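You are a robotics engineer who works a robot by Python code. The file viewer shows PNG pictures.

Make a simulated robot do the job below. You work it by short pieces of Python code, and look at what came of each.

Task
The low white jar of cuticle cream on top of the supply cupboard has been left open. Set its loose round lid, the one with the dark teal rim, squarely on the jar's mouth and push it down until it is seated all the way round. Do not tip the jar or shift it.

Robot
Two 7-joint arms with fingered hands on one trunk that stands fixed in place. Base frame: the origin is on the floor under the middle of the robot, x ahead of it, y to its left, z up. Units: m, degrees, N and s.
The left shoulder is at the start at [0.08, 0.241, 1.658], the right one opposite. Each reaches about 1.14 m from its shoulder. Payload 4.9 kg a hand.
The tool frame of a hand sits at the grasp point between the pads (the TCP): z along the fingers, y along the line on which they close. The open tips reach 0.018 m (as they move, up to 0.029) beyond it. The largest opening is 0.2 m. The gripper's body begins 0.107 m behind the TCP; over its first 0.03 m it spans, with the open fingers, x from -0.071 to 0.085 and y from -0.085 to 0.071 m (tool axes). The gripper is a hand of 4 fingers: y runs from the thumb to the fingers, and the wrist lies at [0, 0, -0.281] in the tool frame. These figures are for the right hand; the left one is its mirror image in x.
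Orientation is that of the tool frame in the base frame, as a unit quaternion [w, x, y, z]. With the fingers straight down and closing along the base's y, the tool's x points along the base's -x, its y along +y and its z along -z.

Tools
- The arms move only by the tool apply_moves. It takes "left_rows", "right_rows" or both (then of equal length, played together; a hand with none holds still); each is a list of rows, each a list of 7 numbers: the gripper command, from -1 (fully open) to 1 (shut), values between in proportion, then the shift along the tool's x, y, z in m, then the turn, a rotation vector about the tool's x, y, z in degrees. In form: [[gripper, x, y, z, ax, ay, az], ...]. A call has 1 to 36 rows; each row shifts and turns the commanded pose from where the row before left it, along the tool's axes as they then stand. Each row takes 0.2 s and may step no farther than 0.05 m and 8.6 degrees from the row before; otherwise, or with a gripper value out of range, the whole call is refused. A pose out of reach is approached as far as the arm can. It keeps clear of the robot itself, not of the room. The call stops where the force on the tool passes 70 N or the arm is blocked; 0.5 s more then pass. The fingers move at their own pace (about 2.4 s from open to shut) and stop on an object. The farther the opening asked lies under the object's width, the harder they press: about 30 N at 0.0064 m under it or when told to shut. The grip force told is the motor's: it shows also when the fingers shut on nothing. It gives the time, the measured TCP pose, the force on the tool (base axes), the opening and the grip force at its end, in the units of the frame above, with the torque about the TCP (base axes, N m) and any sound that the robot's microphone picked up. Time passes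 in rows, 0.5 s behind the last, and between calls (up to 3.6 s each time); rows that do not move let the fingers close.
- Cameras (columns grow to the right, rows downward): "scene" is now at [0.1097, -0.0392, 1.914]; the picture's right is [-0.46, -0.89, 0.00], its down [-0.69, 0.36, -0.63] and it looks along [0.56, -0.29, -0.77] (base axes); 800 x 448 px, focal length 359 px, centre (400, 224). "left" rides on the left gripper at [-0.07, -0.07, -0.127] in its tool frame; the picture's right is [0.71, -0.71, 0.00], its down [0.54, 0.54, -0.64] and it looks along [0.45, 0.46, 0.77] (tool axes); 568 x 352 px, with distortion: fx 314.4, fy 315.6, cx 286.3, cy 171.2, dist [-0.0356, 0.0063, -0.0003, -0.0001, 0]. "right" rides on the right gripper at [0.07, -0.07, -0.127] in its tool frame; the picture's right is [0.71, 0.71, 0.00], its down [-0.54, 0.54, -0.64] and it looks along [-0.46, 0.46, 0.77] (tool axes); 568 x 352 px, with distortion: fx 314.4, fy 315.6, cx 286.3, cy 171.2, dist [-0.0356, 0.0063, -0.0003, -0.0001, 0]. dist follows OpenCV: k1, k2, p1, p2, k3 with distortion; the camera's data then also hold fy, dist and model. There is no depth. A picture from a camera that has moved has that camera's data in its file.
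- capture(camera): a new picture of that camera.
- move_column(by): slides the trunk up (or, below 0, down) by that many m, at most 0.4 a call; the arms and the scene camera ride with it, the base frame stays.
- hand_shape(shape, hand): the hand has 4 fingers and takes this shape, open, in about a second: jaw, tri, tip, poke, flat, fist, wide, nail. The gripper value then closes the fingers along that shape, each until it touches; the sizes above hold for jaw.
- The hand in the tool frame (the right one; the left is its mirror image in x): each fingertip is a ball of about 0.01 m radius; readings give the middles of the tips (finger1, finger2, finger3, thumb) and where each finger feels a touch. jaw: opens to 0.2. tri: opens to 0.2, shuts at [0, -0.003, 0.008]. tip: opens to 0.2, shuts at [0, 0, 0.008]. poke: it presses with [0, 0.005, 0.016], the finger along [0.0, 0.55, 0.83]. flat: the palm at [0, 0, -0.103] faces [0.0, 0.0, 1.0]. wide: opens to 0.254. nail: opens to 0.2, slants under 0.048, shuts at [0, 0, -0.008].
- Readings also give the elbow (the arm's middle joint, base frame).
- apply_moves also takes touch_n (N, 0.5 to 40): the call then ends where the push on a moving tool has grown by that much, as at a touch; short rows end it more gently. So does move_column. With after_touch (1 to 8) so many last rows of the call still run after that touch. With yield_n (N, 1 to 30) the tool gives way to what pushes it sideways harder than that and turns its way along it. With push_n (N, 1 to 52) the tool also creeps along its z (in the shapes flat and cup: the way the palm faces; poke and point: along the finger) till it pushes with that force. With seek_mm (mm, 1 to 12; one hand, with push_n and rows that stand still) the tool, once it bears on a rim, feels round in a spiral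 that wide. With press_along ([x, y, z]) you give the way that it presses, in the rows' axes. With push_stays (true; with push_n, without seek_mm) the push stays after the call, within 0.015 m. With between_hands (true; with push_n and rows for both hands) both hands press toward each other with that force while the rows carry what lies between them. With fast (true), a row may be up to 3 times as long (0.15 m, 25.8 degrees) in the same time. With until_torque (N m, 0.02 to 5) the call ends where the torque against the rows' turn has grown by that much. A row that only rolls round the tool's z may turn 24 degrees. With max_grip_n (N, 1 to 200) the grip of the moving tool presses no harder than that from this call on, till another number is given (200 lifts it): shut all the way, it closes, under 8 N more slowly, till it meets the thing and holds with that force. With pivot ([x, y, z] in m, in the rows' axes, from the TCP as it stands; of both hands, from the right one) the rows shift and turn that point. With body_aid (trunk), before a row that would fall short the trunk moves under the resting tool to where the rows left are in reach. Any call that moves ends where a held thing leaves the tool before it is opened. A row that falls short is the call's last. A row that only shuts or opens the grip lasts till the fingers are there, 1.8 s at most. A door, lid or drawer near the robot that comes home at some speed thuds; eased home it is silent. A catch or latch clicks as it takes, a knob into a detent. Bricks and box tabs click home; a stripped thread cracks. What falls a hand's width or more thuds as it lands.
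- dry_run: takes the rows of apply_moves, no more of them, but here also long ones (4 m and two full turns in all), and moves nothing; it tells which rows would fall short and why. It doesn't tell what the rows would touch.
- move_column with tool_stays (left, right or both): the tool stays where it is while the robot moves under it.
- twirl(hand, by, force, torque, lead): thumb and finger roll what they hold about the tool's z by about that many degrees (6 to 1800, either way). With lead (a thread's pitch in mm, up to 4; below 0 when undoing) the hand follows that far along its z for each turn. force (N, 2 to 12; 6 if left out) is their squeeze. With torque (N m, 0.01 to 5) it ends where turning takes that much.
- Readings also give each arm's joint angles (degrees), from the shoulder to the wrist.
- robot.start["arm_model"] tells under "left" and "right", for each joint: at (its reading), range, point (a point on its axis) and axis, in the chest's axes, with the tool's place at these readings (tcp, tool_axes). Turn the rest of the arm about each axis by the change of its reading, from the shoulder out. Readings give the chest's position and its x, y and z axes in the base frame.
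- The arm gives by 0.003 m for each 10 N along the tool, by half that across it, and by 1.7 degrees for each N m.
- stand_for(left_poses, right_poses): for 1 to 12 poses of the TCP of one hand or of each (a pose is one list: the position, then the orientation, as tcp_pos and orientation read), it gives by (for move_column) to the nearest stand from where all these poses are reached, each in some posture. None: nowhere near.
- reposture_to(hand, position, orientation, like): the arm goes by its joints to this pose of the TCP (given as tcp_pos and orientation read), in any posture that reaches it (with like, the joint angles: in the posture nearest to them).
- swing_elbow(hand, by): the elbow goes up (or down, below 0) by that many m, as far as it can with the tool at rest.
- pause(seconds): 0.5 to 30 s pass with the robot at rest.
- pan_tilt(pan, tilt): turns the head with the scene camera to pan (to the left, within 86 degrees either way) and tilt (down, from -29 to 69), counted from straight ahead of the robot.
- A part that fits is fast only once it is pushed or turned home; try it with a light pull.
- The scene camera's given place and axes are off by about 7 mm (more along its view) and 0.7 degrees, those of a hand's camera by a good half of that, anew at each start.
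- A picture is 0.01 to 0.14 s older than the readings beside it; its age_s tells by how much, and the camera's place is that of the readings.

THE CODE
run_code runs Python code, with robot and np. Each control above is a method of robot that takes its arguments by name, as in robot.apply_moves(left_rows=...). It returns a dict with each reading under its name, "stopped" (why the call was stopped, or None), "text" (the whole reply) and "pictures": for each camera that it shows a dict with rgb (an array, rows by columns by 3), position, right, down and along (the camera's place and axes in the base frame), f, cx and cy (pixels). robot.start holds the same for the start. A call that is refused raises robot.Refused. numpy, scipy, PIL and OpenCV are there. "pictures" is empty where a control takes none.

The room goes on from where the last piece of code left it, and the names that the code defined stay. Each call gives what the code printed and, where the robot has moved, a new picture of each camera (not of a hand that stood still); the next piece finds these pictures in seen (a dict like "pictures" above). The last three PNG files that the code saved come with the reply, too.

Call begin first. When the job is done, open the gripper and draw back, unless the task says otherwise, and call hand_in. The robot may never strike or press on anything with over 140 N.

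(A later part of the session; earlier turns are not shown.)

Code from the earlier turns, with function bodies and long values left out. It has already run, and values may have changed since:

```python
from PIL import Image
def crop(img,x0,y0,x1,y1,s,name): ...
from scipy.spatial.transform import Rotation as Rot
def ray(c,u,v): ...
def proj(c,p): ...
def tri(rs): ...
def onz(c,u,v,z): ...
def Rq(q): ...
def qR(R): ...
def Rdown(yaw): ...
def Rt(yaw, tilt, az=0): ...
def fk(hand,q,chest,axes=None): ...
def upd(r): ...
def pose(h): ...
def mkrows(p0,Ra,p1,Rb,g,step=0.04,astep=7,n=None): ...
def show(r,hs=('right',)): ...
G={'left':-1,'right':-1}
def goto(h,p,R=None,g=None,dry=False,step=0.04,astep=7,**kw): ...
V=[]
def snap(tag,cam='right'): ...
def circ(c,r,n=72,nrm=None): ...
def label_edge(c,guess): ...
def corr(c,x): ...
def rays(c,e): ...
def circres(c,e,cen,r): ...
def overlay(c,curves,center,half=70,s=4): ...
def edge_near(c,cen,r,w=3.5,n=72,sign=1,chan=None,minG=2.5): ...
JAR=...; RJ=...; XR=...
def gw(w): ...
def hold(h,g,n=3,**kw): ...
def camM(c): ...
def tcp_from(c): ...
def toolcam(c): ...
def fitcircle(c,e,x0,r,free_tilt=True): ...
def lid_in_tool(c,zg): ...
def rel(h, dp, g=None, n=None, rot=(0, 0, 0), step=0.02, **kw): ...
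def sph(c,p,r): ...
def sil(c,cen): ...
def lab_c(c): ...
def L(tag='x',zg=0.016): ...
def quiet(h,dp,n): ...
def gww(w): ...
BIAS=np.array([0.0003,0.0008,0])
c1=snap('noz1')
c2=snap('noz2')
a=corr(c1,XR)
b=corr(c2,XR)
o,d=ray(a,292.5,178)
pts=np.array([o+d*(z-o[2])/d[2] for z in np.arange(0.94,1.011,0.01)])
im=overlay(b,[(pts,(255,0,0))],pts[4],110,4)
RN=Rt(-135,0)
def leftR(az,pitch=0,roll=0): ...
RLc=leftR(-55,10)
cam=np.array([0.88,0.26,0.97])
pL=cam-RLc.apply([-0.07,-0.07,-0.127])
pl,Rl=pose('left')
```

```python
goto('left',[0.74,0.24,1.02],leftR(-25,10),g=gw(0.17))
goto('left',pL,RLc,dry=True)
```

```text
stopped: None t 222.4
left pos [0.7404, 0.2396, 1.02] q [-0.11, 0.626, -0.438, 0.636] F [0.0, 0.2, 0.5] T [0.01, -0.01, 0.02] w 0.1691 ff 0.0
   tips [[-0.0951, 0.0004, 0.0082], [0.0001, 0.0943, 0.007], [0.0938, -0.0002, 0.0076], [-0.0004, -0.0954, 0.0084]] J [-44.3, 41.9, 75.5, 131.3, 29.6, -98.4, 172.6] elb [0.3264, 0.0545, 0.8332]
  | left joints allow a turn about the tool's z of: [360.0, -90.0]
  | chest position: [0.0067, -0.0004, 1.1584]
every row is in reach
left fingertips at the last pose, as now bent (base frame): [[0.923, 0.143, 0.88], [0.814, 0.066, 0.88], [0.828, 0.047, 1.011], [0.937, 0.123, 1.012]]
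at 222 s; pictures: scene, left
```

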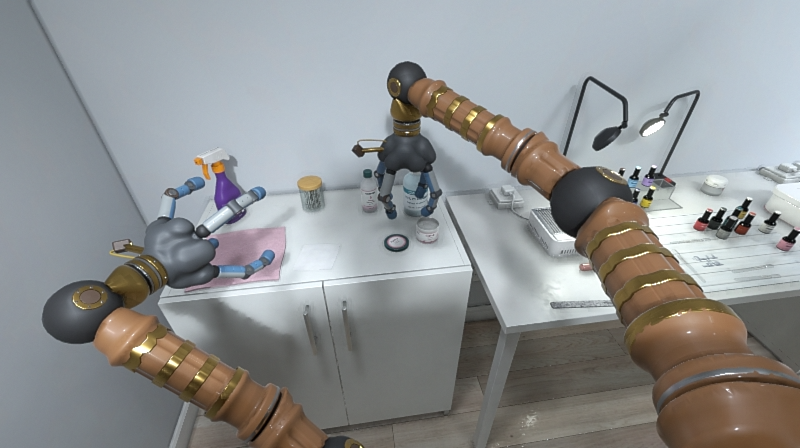

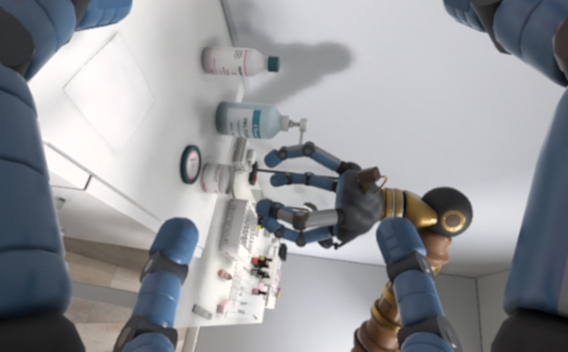

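```python
goto('left',pL+[0,0.02,0.01],RLc,step=0.02,astep=5)
upd(robot.pause(seconds=0.5))
def lview(name,box=None,s=3):
    c=snap('L','left'); im=c['rgb']
    if box: im=im[box[1]:box[3],box[0]:box[2]]
    im=np.rot90(im); Image.fromarray(im).resize((im.shape[1]*s,im.shape[0]*s),Image.BICUBIC).save(name); return c
c=lview('a.png',s=2)
```

```text
stopped: None t 224.8
left pos [0.8718, 0.1205, 0.9569] q [0.057, 0.495, -0.587, 0.639] F [0.6, 0.3, -0.4] T [-0.02, 0.03, 0.01] w 0.1691 ff 0.0
   tips [[-0.0951, 0.0004, 0.0082], [0.0001, 0.0943, 0.007], [0.0938, -0.0002, 0.0076], [-0.0004, -0.0954, 0.0084]] J [-30.9, 50.6, 65.0, 92.9, 35.4, -102.8, 154.3] elb [0.4023, 0.092, 0.8898]
  | left joints allow a turn about the tool's z of: [340.0, -80.0]
  | chest position: [0.0069, 0.0002, 1.1588]
at 225 s; pictures: scene, left, a.png
```

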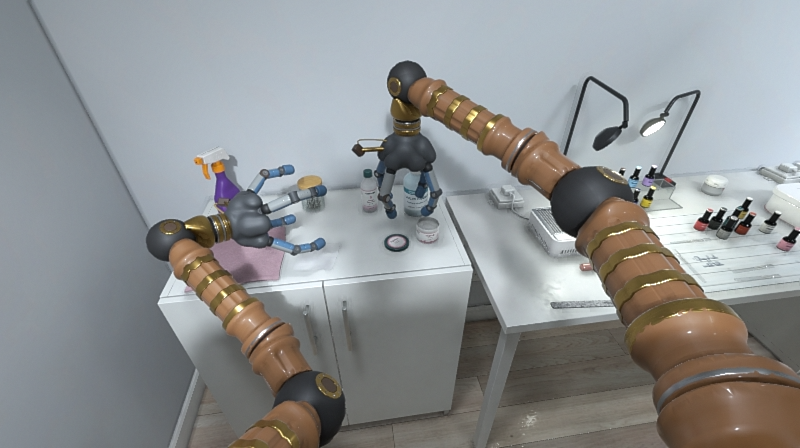

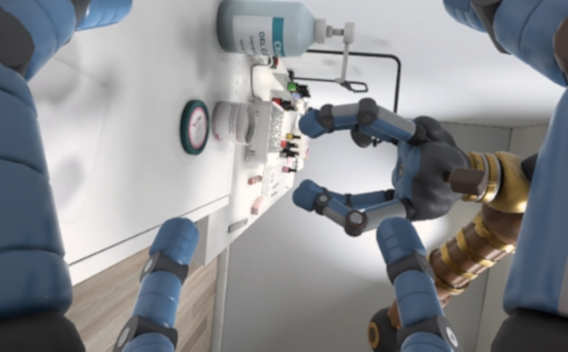

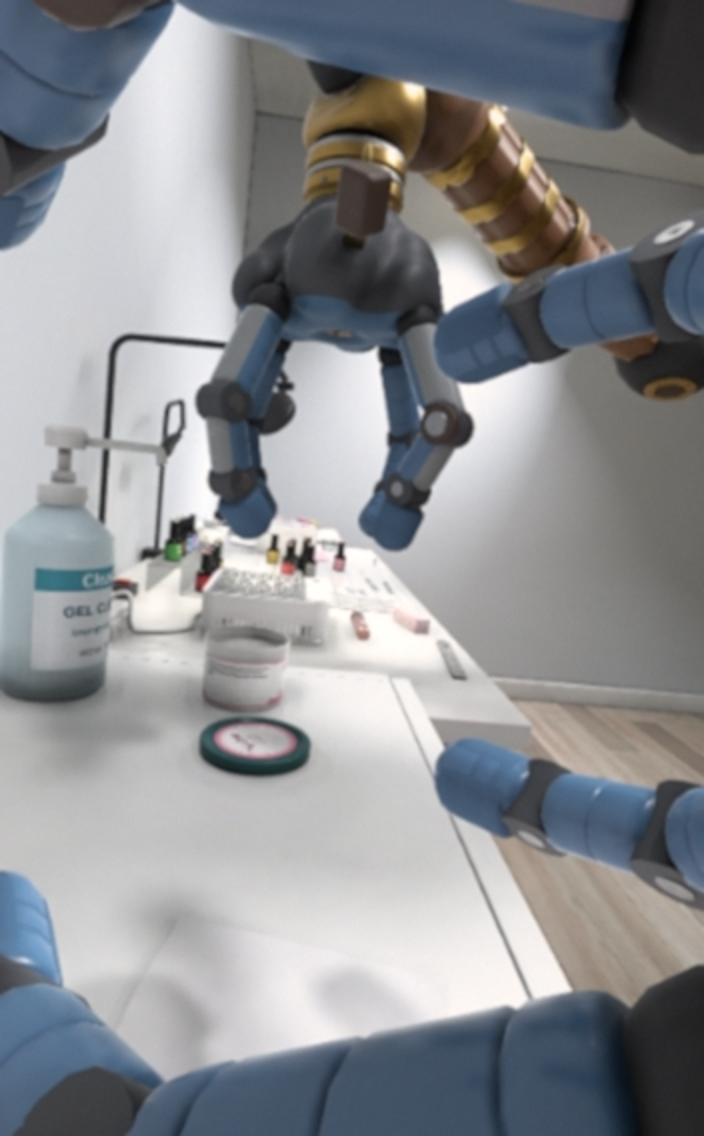

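```python
def ony(c,u,v,y):
    o,d=ray(c,u,v); return o+d*(y-o[1])/d[1]
p,R=pose('right')
for X,Y in [(233,288),(442,290),(240,310),(245,262),(337,333)]:
    q=ony(c,567.25-Y/2,X/2-0.25,p[1]); print((X,Y),q-p)
print('nozzle',ony(c,567.25-460/2,166/2,-0.188),ony(c,567.25-450/2,166/2,-0.188),'jar',ony(c,567.25-637/2,248/2,-0.198))
goto('right',[0.885,-0.198,0.94],RN,step=0.02)
goto('right',[0.901,-0.198,0.905],RN,step=0.01)
c=lview('a.png',box=(190,20,430,220),s=5)
```

```text
(233, 288) [ 0.0692 -0.      0.1309]
(442, 290) [-0.0606 -0.      0.1477]
(240, 310) [ 0.0637 -0.      0.1184]
(245, 262) [ 0.0635 -0.      0.1473]
(337, 333) [ 0.0023 -0.      0.1125]
nozzle [ 0.9715 -0.188   0.9761] [ 0.9721 -0.188   0.9832] jar [ 0.9009 -0.198   0.848 ]
stopped: None t 226.6
right pos [0.8852, -0.1992, 0.9433] q [0.0, 0.924, 0.382, 0.001] F [0.0, -0.6, 0.5] T [0.0, 0.01, -0.02] w 0.0907 ff 0.1
   tips [[0.0541, 0.0007, 0.008], [0.0003, 0.0539, 0.0082], [-0.0543, 0.0, 0.0078], [0.0003, -0.0551, 0.0079]] J [21.9, 86.4, -71.2, 55.0, 75.7, -102.7, 75.8] elb [0.5086, -0.3706, 1.144]
  | right joints allow a turn about the tool's z of: [100.0, -240.0]
  | chest position: [0.0064, -0.0007, 1.1607]
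stopped: None t 228.1
right pos [0.9015, -0.1962, 0.9029] q [0.0, 0.924, 0.383, 0.001] F [0.3, -0.4, -1.1] T [-0.01, -0.02, 0.0] w 0.0907 ff 0.0
   tips [[0.0541, 0.0007, 0.008], [0.0003, 0.0539, 0.0082], [-0.0543, 0.0, 0.0078], [0.0003, -0.0551, 0.0079]] J [19.5, 84.7, -73.1, 49.5, 74.6, -98.8, 73.0] elb [0.5136, -0.3531, 1.1349]
  | right joints allow a turn about the tool's z of: [100.0, -240.0]
  | chest position: [0.0061, -0.001, 1.1635]
at 228 s; pictures: scene, right, a.png
```

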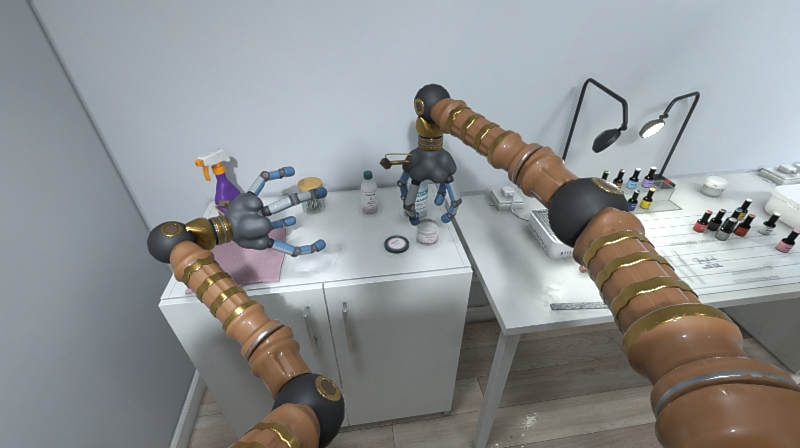

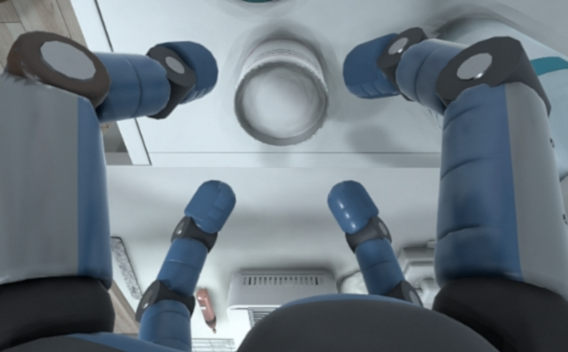

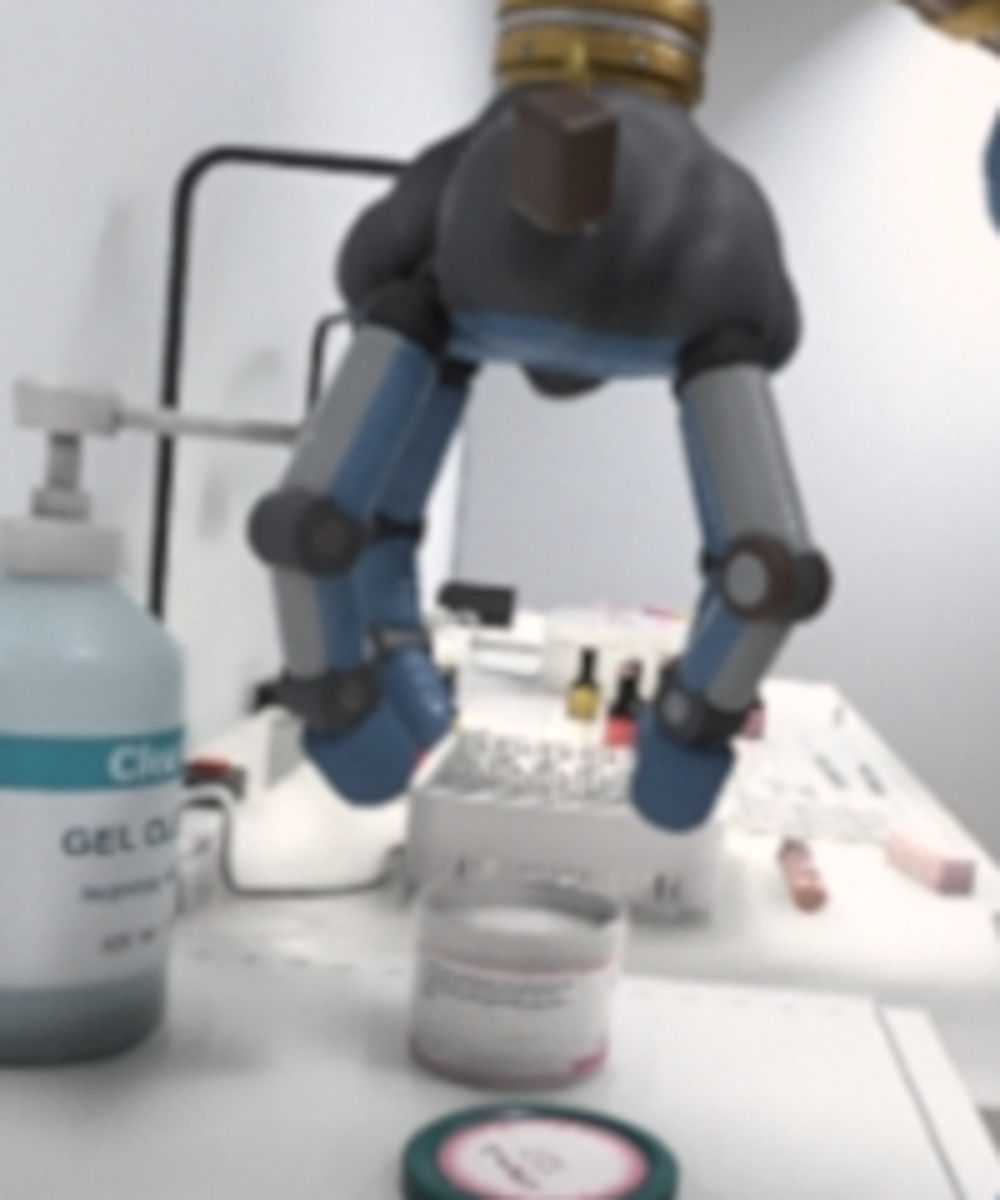

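```python
r=rel('right',[0,-0.001,-0.028],n=10,touch_n=2)
c=lview('a.png',box=(190,20,430,220),s=5)
```

```text
stopped: None t 230.4
right pos [0.9013, -0.1981, 0.8756] q [0.0, 0.924, 0.382, 0.001] F [-0.3, 0.0, 0.3] T [-0.01, 0.0, -0.03] w 0.0907 ff 0.0
   tips [[0.0541, 0.0007, 0.008], [0.0003, 0.0539, 0.0082], [-0.0543, 0.0, 0.0078], [0.0003, -0.0551, 0.0079]] J [19.6, 82.7, -73.3, 49.4, 73.3, -97.3, 72.7] elb [0.514, -0.3548, 1.1211]
  | right joints allow a turn about the tool's z of: [100.0, -240.0]
  | chest position: [0.0062, -0.0011, 1.1634]
at 230 s; pictures: scene, right, a.png
```

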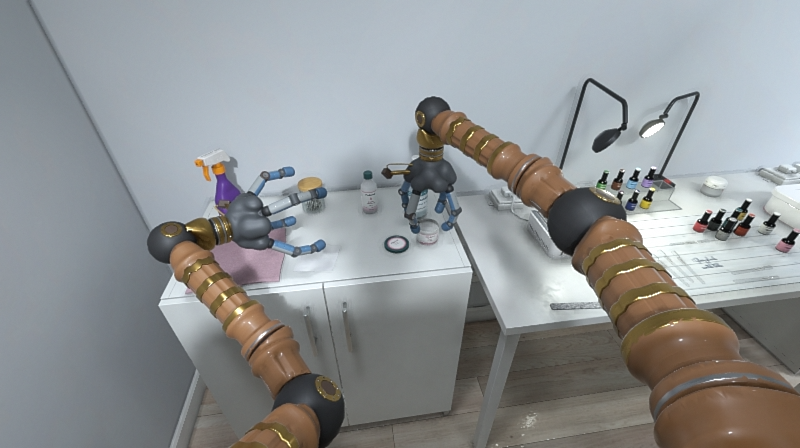

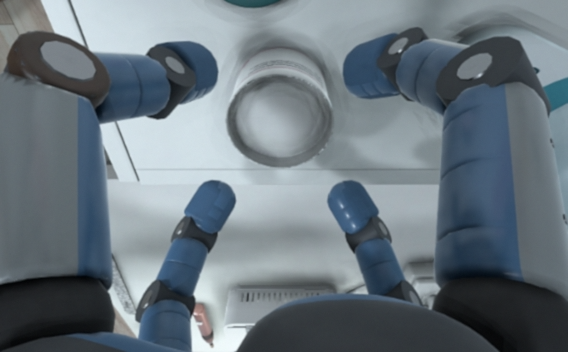

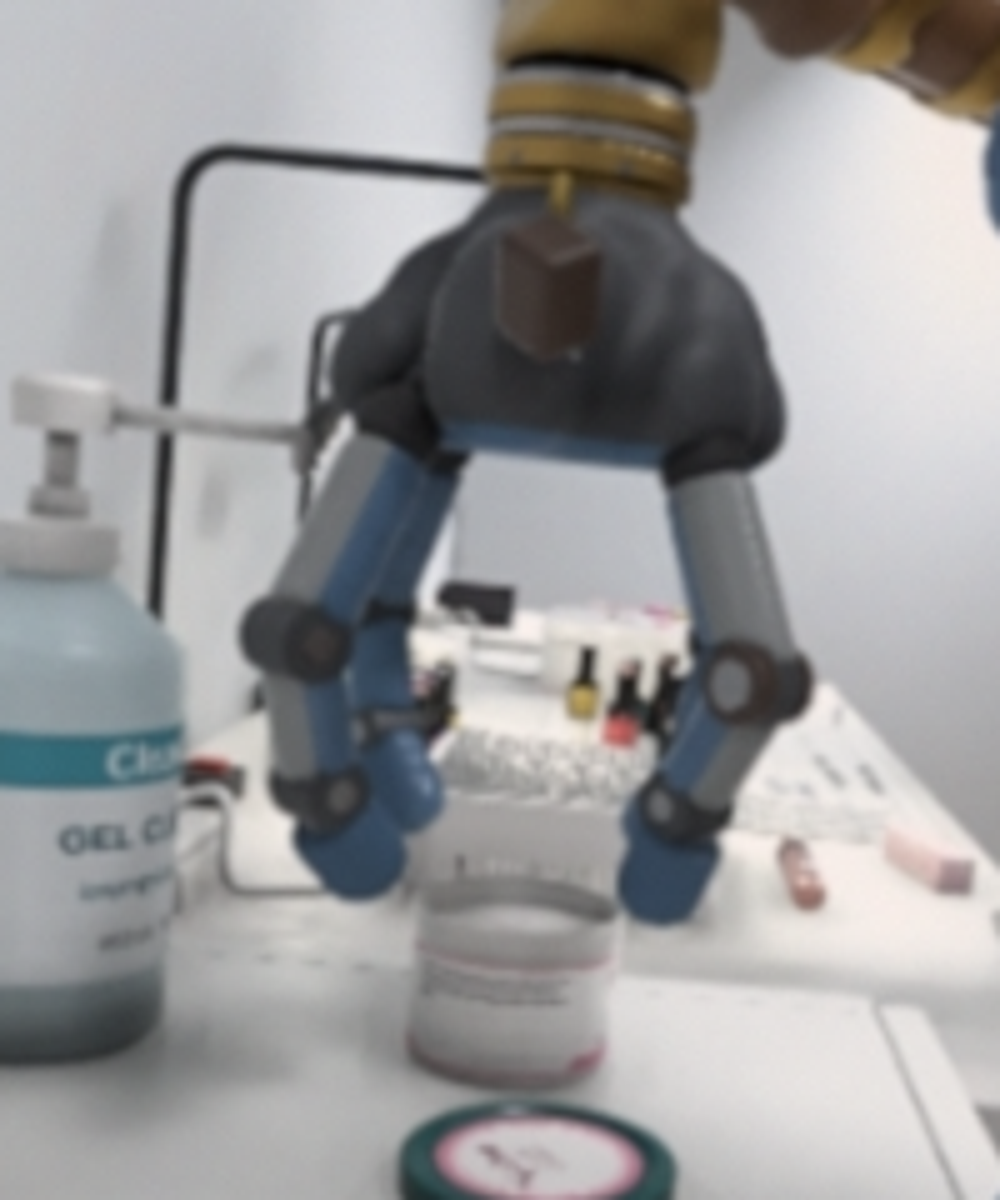

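```python
r=rel('right',[0,0,-0.017],n=12,touch_n=2)
c=lview('a.png',box=(270,40,390,140),s=9)
c=snap('jar_low'); tc=toolcam(c)
e=edge_near(tc,np.array([0,0,0.013]),RJ,w=5); print(fitcircle(tc,e,[0,0,0.013],RJ,False))
```

```text
stopped: None t 233.2
right pos [0.9013, -0.2, 0.8589] q [0.0, 0.924, 0.382, 0.001] F [-0.3, 0.6, 0.0] T [-0.03, -0.02, -0.02] w 0.0907 ff 0.1
   tips [[0.0541, 0.0007, 0.008], [0.0003, 0.0539, 0.0082], [-0.0543, 0.0, 0.0078], [0.0003, -0.0551, 0.0079]] J [19.8, 81.4, -73.4, 49.8, 72.4, -96.4, 72.7] elb [0.512, -0.3564, 1.1072]
  | right joints allow a turn about the tool's z of: [100.0, -240.0]
  | chest position: [0.0061, -0.0011, 1.1634]
(array([ 0.0006, -0.0001,  0.0132]), array([0., 0.]), np.float64(0.3591775816659894))
at 233 s; pictures: scene, right, a.png
```

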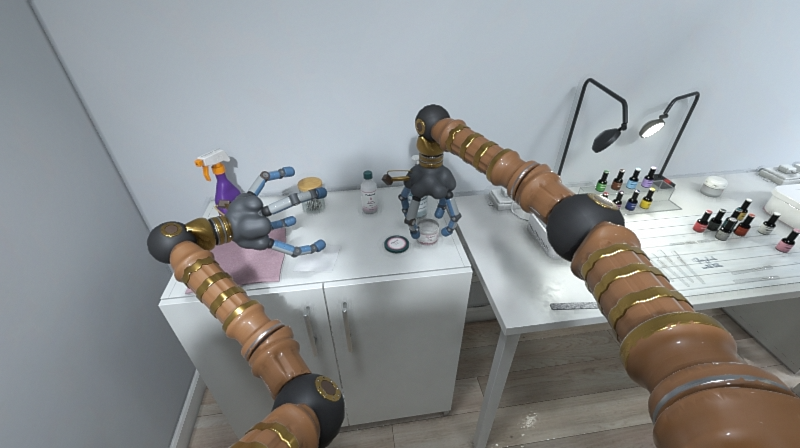

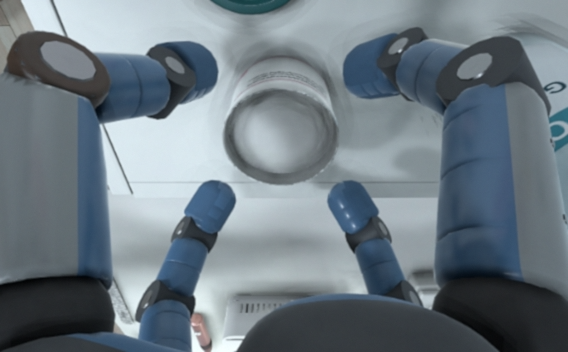

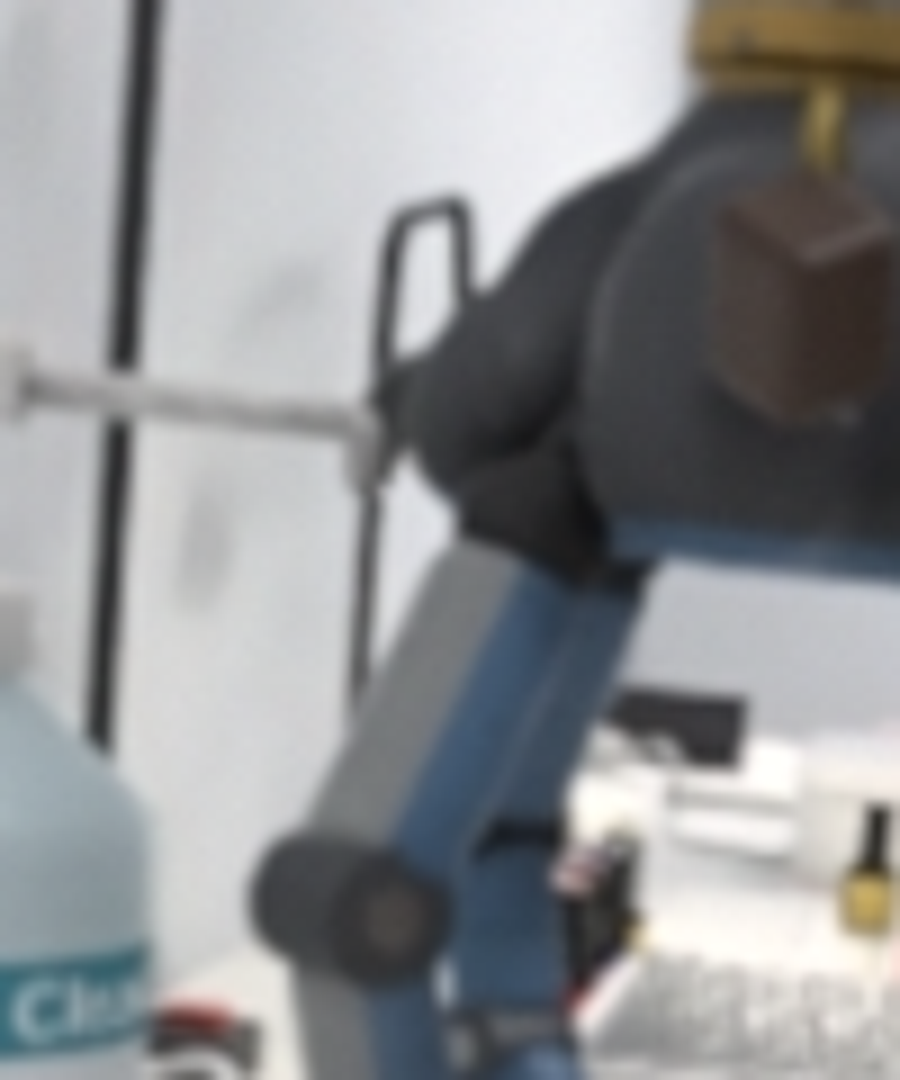

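```python
r=rel('right',[-0.002,0,0.035],n=5)
goto('right',[0.875,-0.195,0.90],RN,step=0.015)
goto('right',[0.84,-0.10,0.90],RN,step=0.02)
r=upd(robot.hand_shape(shape='nail',hand='right')); G['right']=-1
r=hold('right',gw(0.08),6)
c=snap('n1'); p,R=tcp_from(c); g=R.inv().apply(np.array([0.885,-0.11,0.803])-p)
goto('right',[0.884,-0.11,0.86],RN,step=0.015)
l,_=L(zg=0.056); p,R=tcp_from(V[-1]['c']); print(p+R.apply(l),R.apply([0,0,1]))
r=rel('right',R.apply([l[0]-BIAS[0],l[1]-BIAS[1],0])+[0,0,-0.031],step=0.008)
l,_=L(zg=0.026)
```

```text
stopped: None t 234.8
right pos [0.8994, -0.1998, 0.8965] q [0.0, 0.924, 0.382, 0.001] F [0.2, -0.8, -0.1] T [0.02, 0.03, 0.0] w 0.0907 ff 0.0
   tips [[0.0541, 0.0007, 0.008], [0.0003, 0.0539, 0.0082], [-0.0543, 0.0, 0.0078], [0.0003, -0.0551, 0.0079]] J [20.0, 83.7, -71.7, 50.6, 73.0, -99.5, 73.2] elb [0.5148, -0.3576, 1.1213]
  | right joints allow a turn about the tool's z of: [100.0, -240.0]
  | chest position: [0.006, -0.0007, 1.1592]
stopped: None t 235.7
right pos [0.8748, -0.1937, 0.8986] q [0.001, 0.922, 0.387, 0.001] F [0.5, -0.7, 0.1] T [-0.06, 0.03, 0.01] w 0.0907 ff 0.1
   tips [[0.0541, 0.0007, 0.008], [0.0003, 0.0539, 0.0082], [-0.0543, 0.0, 0.0078], [0.0003, -0.0551, 0.0079]] J [23.1, 82.2, -71.1, 59.0, 73.0, -101.6, 77.3] elb [0.5057, -0.3797, 1.1126]
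  | right joints allow a turn about the tool's z of: [100.0, -250.0]
  | chest position: [0.0059, -0.0007, 1.1592]
stopped: None t 237.1
right pos [0.84, -0.0989, 0.8995] q [0.001, 0.924, 0.382, -0.001] F [0.2, -0.8, 0.6] T [0.02, 0.02, 0.02] w 0.0907 ff 0.0
   tips [[0.0541, 0.0007, 0.008], [0.0003, 0.0539, 0.0082], [-0.0543, 0.0, 0.0078], [0.0003, -0.0551, 0.0079]] J [19.0, 81.6, -72.0, 65.7, 74.3, -102.5, 88.6] elb [0.5117, -0.3496, 1.1077]
  | right joints allow a turn about the tool's z of: [90.0, -260.0]
  | chest position: [0.0074, 0.0014, 1.1587]
stopped: None t 241.3
right pos [0.8403, -0.0988, 0.8992] q [0.0, 0.924, 0.382, -0.001] F [-0.6, 0.1, -0.9] T [0.0, -0.01, 0.03] w 0.0799 ff 0.0
   tips [[0.1465, 0.0, -0.0127], [-0.0004, 0.0489, 0.0075], [-0.1466, -0.0006, -0.0136], [-0.0001, -0.0497, 0.0077]] J [19.1, 81.5, -72.0, 65.6, 74.4, -102.5, 88.5] elb [0.513, -0.3498, 1.1043]
  | left_mean force: [-0.07, 0.04, 0.12]
  | right_mean force: [-0.06, -0.01, 0.05]
  | right joints allow a turn about the tool's z of: [90.0, -260.0]
  | chest position: [0.0074, 0.0012, 1.1587]
stopped: None t 242.6
right pos [0.884, -0.111, 0.8599] q [-0.001, 0.924, 0.381, -0.002] F [-0.2, 0.8, 1.1] T [0.03, 0.01, -0.01] w 0.0799 ff 0.0
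   tips [[0.1465, 0.0, -0.0127], [-0.0004, 0.0489, 0.0075], [-0.1466, -0.0006, -0.0136], [-0.0001, -0.0497, 0.0077]] J [14.4, 81.1, -72.4, 52.3, 71.9, -98.1, 80.2] elb [0.5202, -0.3137, 1.1019]
  | right joints allow a turn about the tool's z of: [90.0, -250.0]
  | chest position: [0.0076, 0.0013, 1.1587]
Traceback (most recent call last):
  File "code52", line 9, in <module>
    l,_=L(zg=0.056); p,R=tcp_from(V[-1]['c']); print(p+R.apply(l),R.apply([0,0,1]))
        ~^^^^^^^^^^
  File "code33", line 5, in L
    c=snap(tag); (l,tl,_),_=lid_in_tool(c,zg); print('   LID in tool',l,'tilt',tl.round(2),'px',lab_c(c)); return l,tl
                                                                                                ~~~~~^^^
  File "code26", line 3, in lab_c
    tc=toolcam(c); e=label_edge(tc,np.array([0,0,0.016])); el=cv2.fitEllipse(e.astype(np.float32)); return np.round(np.r_[el[0],el[1]],2)
                                                                             ^^^^^^^^
AttributeError: 'NoneType' object has no attribute 'astype'
at 243 s; pictures: scene, right
```

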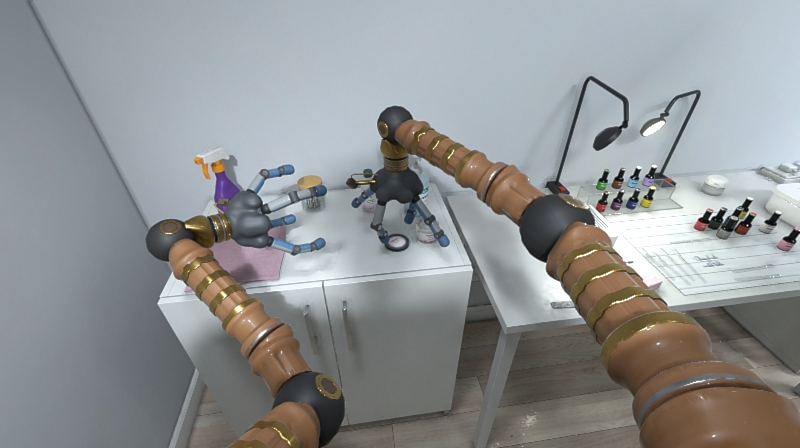

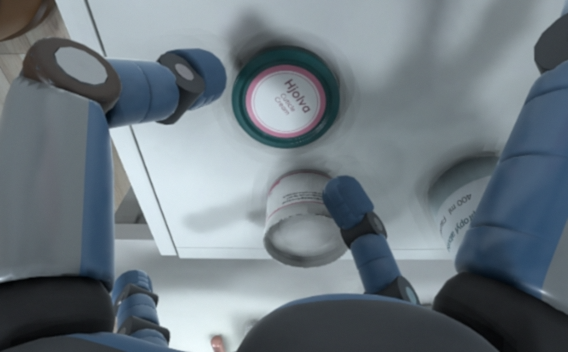

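```python
def L(tag='x',zg=0.016):
    c=snap(tag); (l,tl,_),_=lid_in_tool(c,zg); print('   LID in tool',l,'tilt',tl.round(2)); return l,tl
RN=Rt(-127,0)
goto('right',[0.885,-0.11,0.855],RN)
l,_=L(zg=0.052); p,R=tcp_from(V[-1]['c']); print(p+R.apply(l),R.apply([0,0,1]))
r=rel('right',R.apply([l[0]-BIAS[0],l[1]-BIAS[1],0])+[0,0,0.0255-l[2]],step=0.006)
l,_=L(zg=0.026)
```

```text
stopped: None t 243.3
right pos [0.885, -0.1089, 0.8551] q [0.001, 0.895, 0.447, 0.0] F [0.7, 0.3, -0.3] T [0.02, -0.02, 0.04] w 0.0799 ff 0.1
   tips [[0.1465, 0.0, -0.0127], [-0.0004, 0.0489, 0.0075], [-0.1466, -0.0006, -0.0136], [-0.0001, -0.0497, 0.0077]] J [14.4, 80.8, -72.7, 52.2, 71.7, -97.4, 72.2] elb [0.5177, -0.3139, 1.0961]
  | right joints allow a turn about the tool's z of: [100.0, -240.0]
  | chest position: [0.0076, 0.0014, 1.1587]
   LID in tool [0.0001 0.0012 0.0519] tilt [-0.29 -0.39]
[ 0.8855 -0.1097  0.8033] [ 0.0005 -0.0018 -1.    ]
stopped: None t 244.7
right pos [0.8864, -0.1106, 0.8287] q [0.001, 0.895, 0.446, 0.0] F [-0.1, -0.7, 0.1] T [0.01, -0.01, 0.07] w 0.0799 ff 0.1
   tips [[0.1465, 0.0, -0.0127], [-0.0004, 0.0489, 0.0075], [-0.1466, -0.0006, -0.0136], [-0.0001, -0.0497, 0.0077]] J [14.4, 79.8, -74.6, 51.3, 72.1, -95.2, 71.8] elb [0.5167, -0.3098, 1.0877]
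  | right joints allow a turn about the tool's z of: [100.0, -240.0]
  | chest position: [0.0095, -0.0008, 1.1572]
   LID in tool [ 0.0003 -0.0001  0.0254] tilt [-0.11 -0.44]
at 245 s; pictures: scene, right
```

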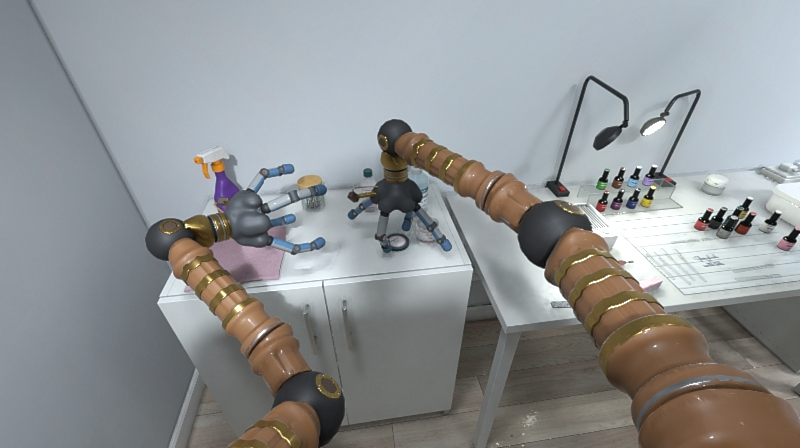

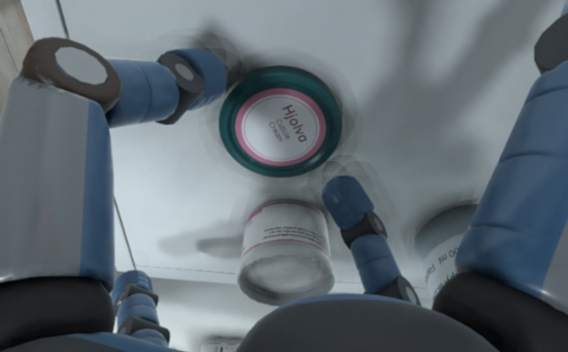

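```python
r=rel('right',[0,0,-0.014],n=10,touch_n=3); L()
r=hold('right',G['right'],3,push_n=5)
r=hold('right',1.0,8,push_n=5,max_grip_n=5); L()
r=hold('right',1.0,2,push_n=6); L()
r=rel('right',[0,0,0.008],n=5); l0,_=L()
r=quiet('right',[0,0.02,0],6); L()
r=quiet('right',[0,-0.02,0],6); L()
```

```text
stopped: stopped in row 9 (right hand): the force on the tool changed by as much as was asked; the commanded pose now lies on the row's line, as far along as the tool got t 247.0
right pos [0.8857, -0.1095, 0.8199] q [0.001, 0.895, 0.446, 0.001] F [-0.3, 0.3, 0.2] T [0.02, -0.05, 0.02] w 0.0803 ff 0.0
   tips [[0.1465, 0.0, -0.0127], [-0.0004, 0.0489, 0.0075], [-0.1466, -0.0006, -0.0136], [-0.0001, -0.0497, 0.0077]] J [14.3, 79.1, -74.6, 51.2, 71.6, -94.6, 71.7] elb [0.5176, -0.3108, 1.086]
  | right_touch: [-, -, -, [0.0007, -0.0534, 0.0192]]
  | right joints allow a turn about the tool's z of: [100.0, -240.0]
  | chest position: [0.0093, -0.0008, 1.1571]
  | stopped in row 9 (right hand): the force on the tool changed by as much as was asked; the commanded pose now lies on the row's line, as far along as the tool got
   LID in tool [0.     0.0005 0.0157] tilt [-0.24 -0.45]
stopped: None t 248.1
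right pos [0.8862, -0.1096, 0.8197] q [0.0, 0.895, 0.446, -0.001] F [-1.7, -0.3, 5.0] T [-0.03, -0.03, 0.02] w 0.0804 ff 0.1
   tips [[0.1465, 0.0, -0.0127], [-0.0004, 0.0489, 0.0075], [-0.1466, -0.0006, -0.0136], [-0.0001, -0.0497, 0.0077]] J [14.0, 79.1, -74.5, 50.6, 71.5, -94.6, 71.3] elb [0.5197, -0.3093, 1.0847]
  | left_mean force: [-0.02, 0.4, -0.11]
  | right_mean force: [-0.68, -0.11, 4.5]
  | right_touch: [-, [0.0018, 0.0484, 0.019], -, [-0.0001, -0.0533, 0.0189]]
  | right joints allow a turn about the tool's z of: [100.0, -240.0]
  | chest position: [0.0079, -0.0007, 1.1555]
stopped: None t 250.1
right pos [0.8865, -0.1098, 0.8166] q [0.0, 0.895, 0.446, -0.001] F [-0.7, -0.4, 5.4] T [0.06, 0.1, 0.06] w 0.0666 ff 4.9
   tips [[0.1228, 0.0008, 0.0027], [0.0006, 0.0427, 0.0048], [-0.1221, 0.0004, 0.0032], [-0.0002, -0.0442, 0.0049]] J [14.1, 78.8, -74.5, 50.5, 71.4, -94.4, 71.2] elb [0.519, -0.309, 1.0781]
  | left_mean force: [0.13, -0.04, 0.02]
  | right_mean force: [-0.75, -0.12, 3.72]
  | right_touch: [-, [0.0009, 0.0362, 0.0086], -, [-0.0002, -0.0399, 0.0106]]
  | right joints allow a turn about the tool's z of: [100.0, -240.0]
  | chest position: [0.0077, -0.0007, 1.1556]
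   LID in tool [-0.0005  0.0003  0.0121] tilt [-0.18 -0.32]
stopped: None t 250.7
right pos [0.8866, -0.1098, 0.8166] q [0.0, 0.895, 0.446, -0.001] F [-2.1, -0.4, 4.8] T [0.07, 0.09, 0.04] w 0.0666 ff 5.6
   tips [[0.1214, 0.0001, 0.0035], [0.0002, 0.0431, 0.0043], [-0.1205, -0.0004, 0.0039], [-0.0002, -0.0442, 0.0049]] J [14.0, 78.9, -74.4, 50.5, 71.4, -94.4, 71.2] elb [0.519, -0.309, 1.0781]
  | left_mean force: [-0.65, 0.0, -0.31]
  | right_mean force: [-1.47, -0.41, 5.65]
  | right_touch: [-, [0.0007, 0.0369, 0.0074], -, [-0.0003, -0.0391, 0.01]]
  | right joints allow a turn about the tool's z of: [100.0, -240.0]
  | chest position: [0.0079, -0.0007, 1.1555]
   LID in tool [-0.0006  0.0004  0.0121] tilt [-0.26 -0.51]
stopped: None t 251.9
right pos [0.8863, -0.1102, 0.8218] q [0.001, 0.895, 0.446, 0.0] F [-0.7, 0.2, 0.4] T [0.01, 0.01, 0.01] w 0.0667 ff 4.8
   tips [[0.1214, 0.0001, 0.0035], [0.0, 0.0425, 0.0054], [-0.1205, -0.0004, 0.0039], [-0.0005, -0.0423, 0.0049]] J [14.2, 79.1, -74.2, 51.1, 71.3, -94.8, 71.6] elb [0.5185, -0.3084, 1.0848]
  | right_touch: [-, [0.0009, 0.0351, 0.0076], -, [-0.0009, -0.0358, 0.0069]]
  | right joints allow a turn about the tool's z of: [100.0, -240.0]
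  | chest position: [0.0061, -0.0007, 1.1564]
   LID in tool [-0.0005  0.0004  0.0129] tilt [-0.1  -0.87]
None 253.6 [0.8866, -0.0894, 0.8213] 0.0667 5.4 [0.0061, -0.0006, 1.1564]
   LID in tool [-0.0005  0.0005  0.0129] tilt [-0.05 -0.61]
None 255.1 [0.8864, -0.1106, 0.8211] 0.0671 4.7 [0.0061, -0.0008, 1.1564]
   LID in tool [-0.0005  0.0002  0.0131] tilt [0.09 0.49]
at 255 s; pictures: scene, right
```

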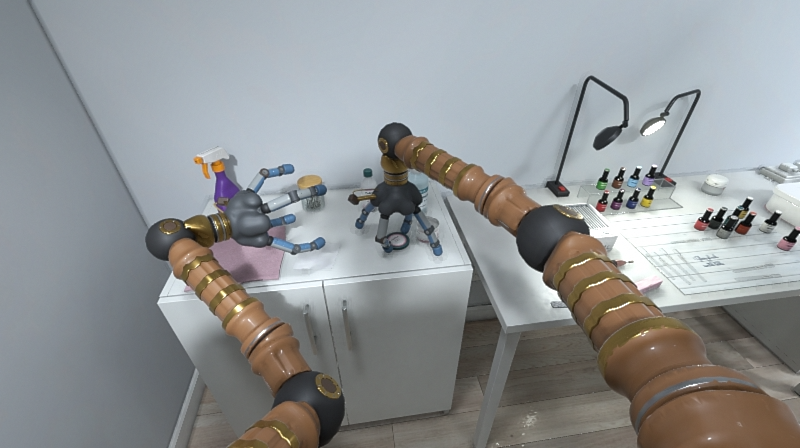

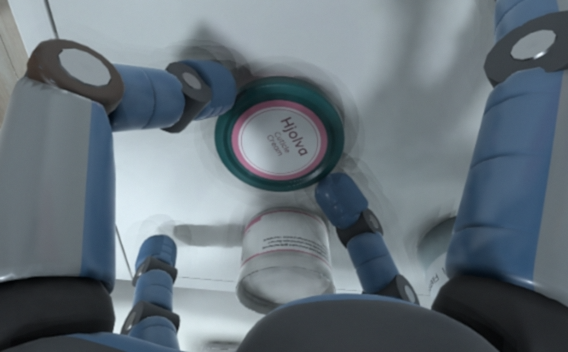

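```python
ok=True
for dp,n in [([0,0,0.028],7),([0,0,0.028],7),([0,-0.044,0],12),([0,-0.044,0],12)]:
    r=quiet('right',dp,n)
    if r['stopped']: ok=False;break
    l,tl=L()
    if l[2]>0.0145 or abs(tl).max()>5: ok=False;break
show(r)
c=lview('a.png',box=(190,20,430,220),s=5)
```

```text
None 257.0 [0.8872, -0.1102, 0.8494] 0.0671 4.7 [0.0061, -0.0008, 1.1564]
   LID in tool [-0.0005  0.0002  0.0131] tilt [-0.01  0.26]
None 258.8 [0.8851, -0.1092, 0.8777] 0.0674 5.1 [0.0066, -0.0007, 1.1551]
   LID in tool [-0.0005  0.0012  0.0137] tilt [-0.17 -1.08]
None 261.5 [0.8863, -0.1534, 0.8779] 0.0669 4.8 [0.0066, -0.0011, 1.1552]
   LID in tool [-0.0005  0.0007  0.0133] tilt [-0.14 -0.99]
None 264.3 [0.8865, -0.1975, 0.8783] 0.0669 5.2 [0.0065, -0.0008, 1.158]
   LID in tool [-0.0005  0.0006  0.0133] tilt [-0.13 -0.73]
stopped: None t 264.3
right pos [0.8865, -0.1975, 0.8783] q [0.0, 0.895, 0.446, 0.0] F [-0.1, -0.1, 0.1] T [0.02, 0.02, 0.04] w 0.0669 ff 5.2
   tips [[0.1214, 0.0001, 0.0035], [0.0001, 0.0432, 0.0047], [-0.1205, -0.0004, 0.0039], [-0.0008, -0.043, 0.0044]] J [22.0, 81.7, -72.2, 55.3, 72.6, -99.3, 67.7] elb [0.5086, -0.3711, 1.1054]
  | right_touch: [-, [0.0014, 0.0354, 0.0081], -, [-0.0008, -0.0366, 0.0069]]
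  | right joints allow a turn about the tool's z of: [110.0, -240.0]
  | chest position: [0.0065, -0.0008, 1.158]
at 264 s; pictures: scene, right, a.png
```

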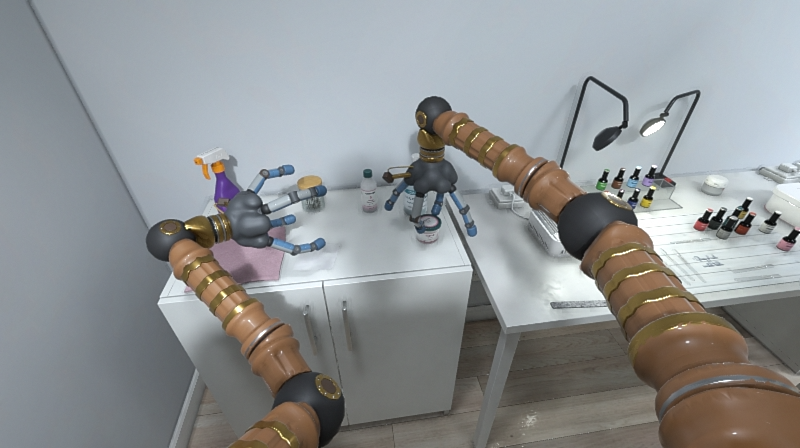

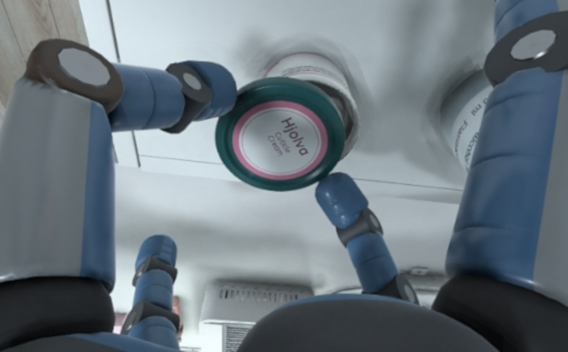

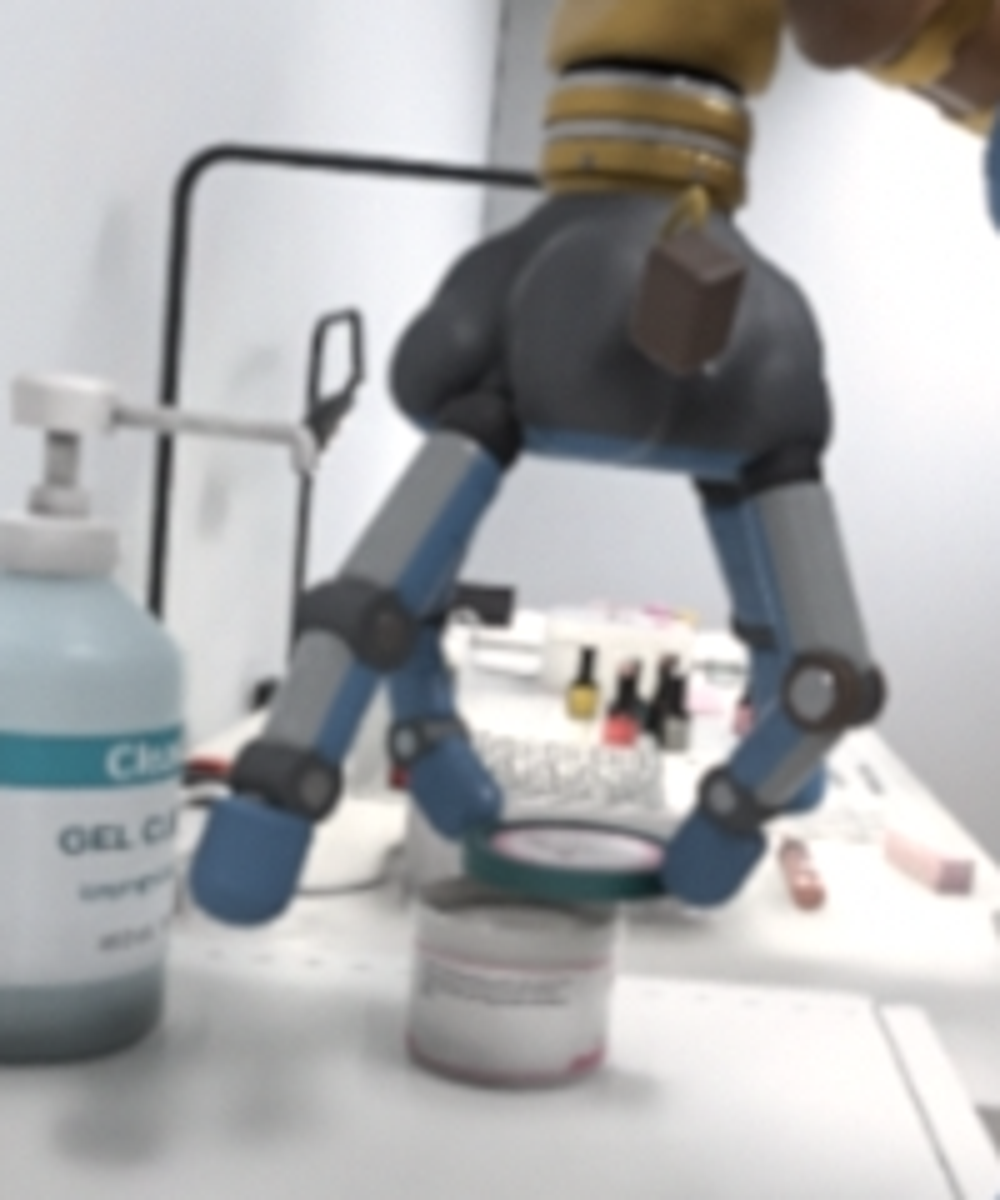

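```python
def lidworld():
    c=V[-1]['c'] if V[-1]['cam']=='right' else V[-2]['c']
    l=lid_in_tool(c,0.013)[0][0]; p,R=tcp_from(c); p2,R2=pose('right')
    return (p+p2)/2+R.apply(l)
lw=lidworld(); print(lw,JAR-lw)
d=JAR-lw
r=quiet('right',[d[0],d[1],-0.003],6); l,tl=L('align')
lw=lidworld(); print(lw,JAR-lw)
c=V[-1]['c']; cc=corr(c,XR)
Image.fromarray(overlay(cc,[(circ(JAR,RJ,72),(255,0,0)),(circ([JAR[0],JAR[1],0.7965],RJ-0.001,72),(0,255,0))],JAR,100,5)).save('b.png')
c=lview('a.png',box=(205,80,285,170),s=11)
```

```text
[ 0.8862 -0.1977  0.8639] [ 0.0148 -0.0004 -0.0188]
None 265.8 [0.9004, -0.198, 0.8755] 0.0669 5.6 [0.0066, -0.0006, 1.158]
   LID in tool [-0.0005  0.0006  0.0134] tilt [-0.08 -0.75]
[ 0.9007 -0.1989  0.8614] [ 0.0003  0.0008 -0.0163]
at 266 s; pictures: scene, right, b.png, a.png
```

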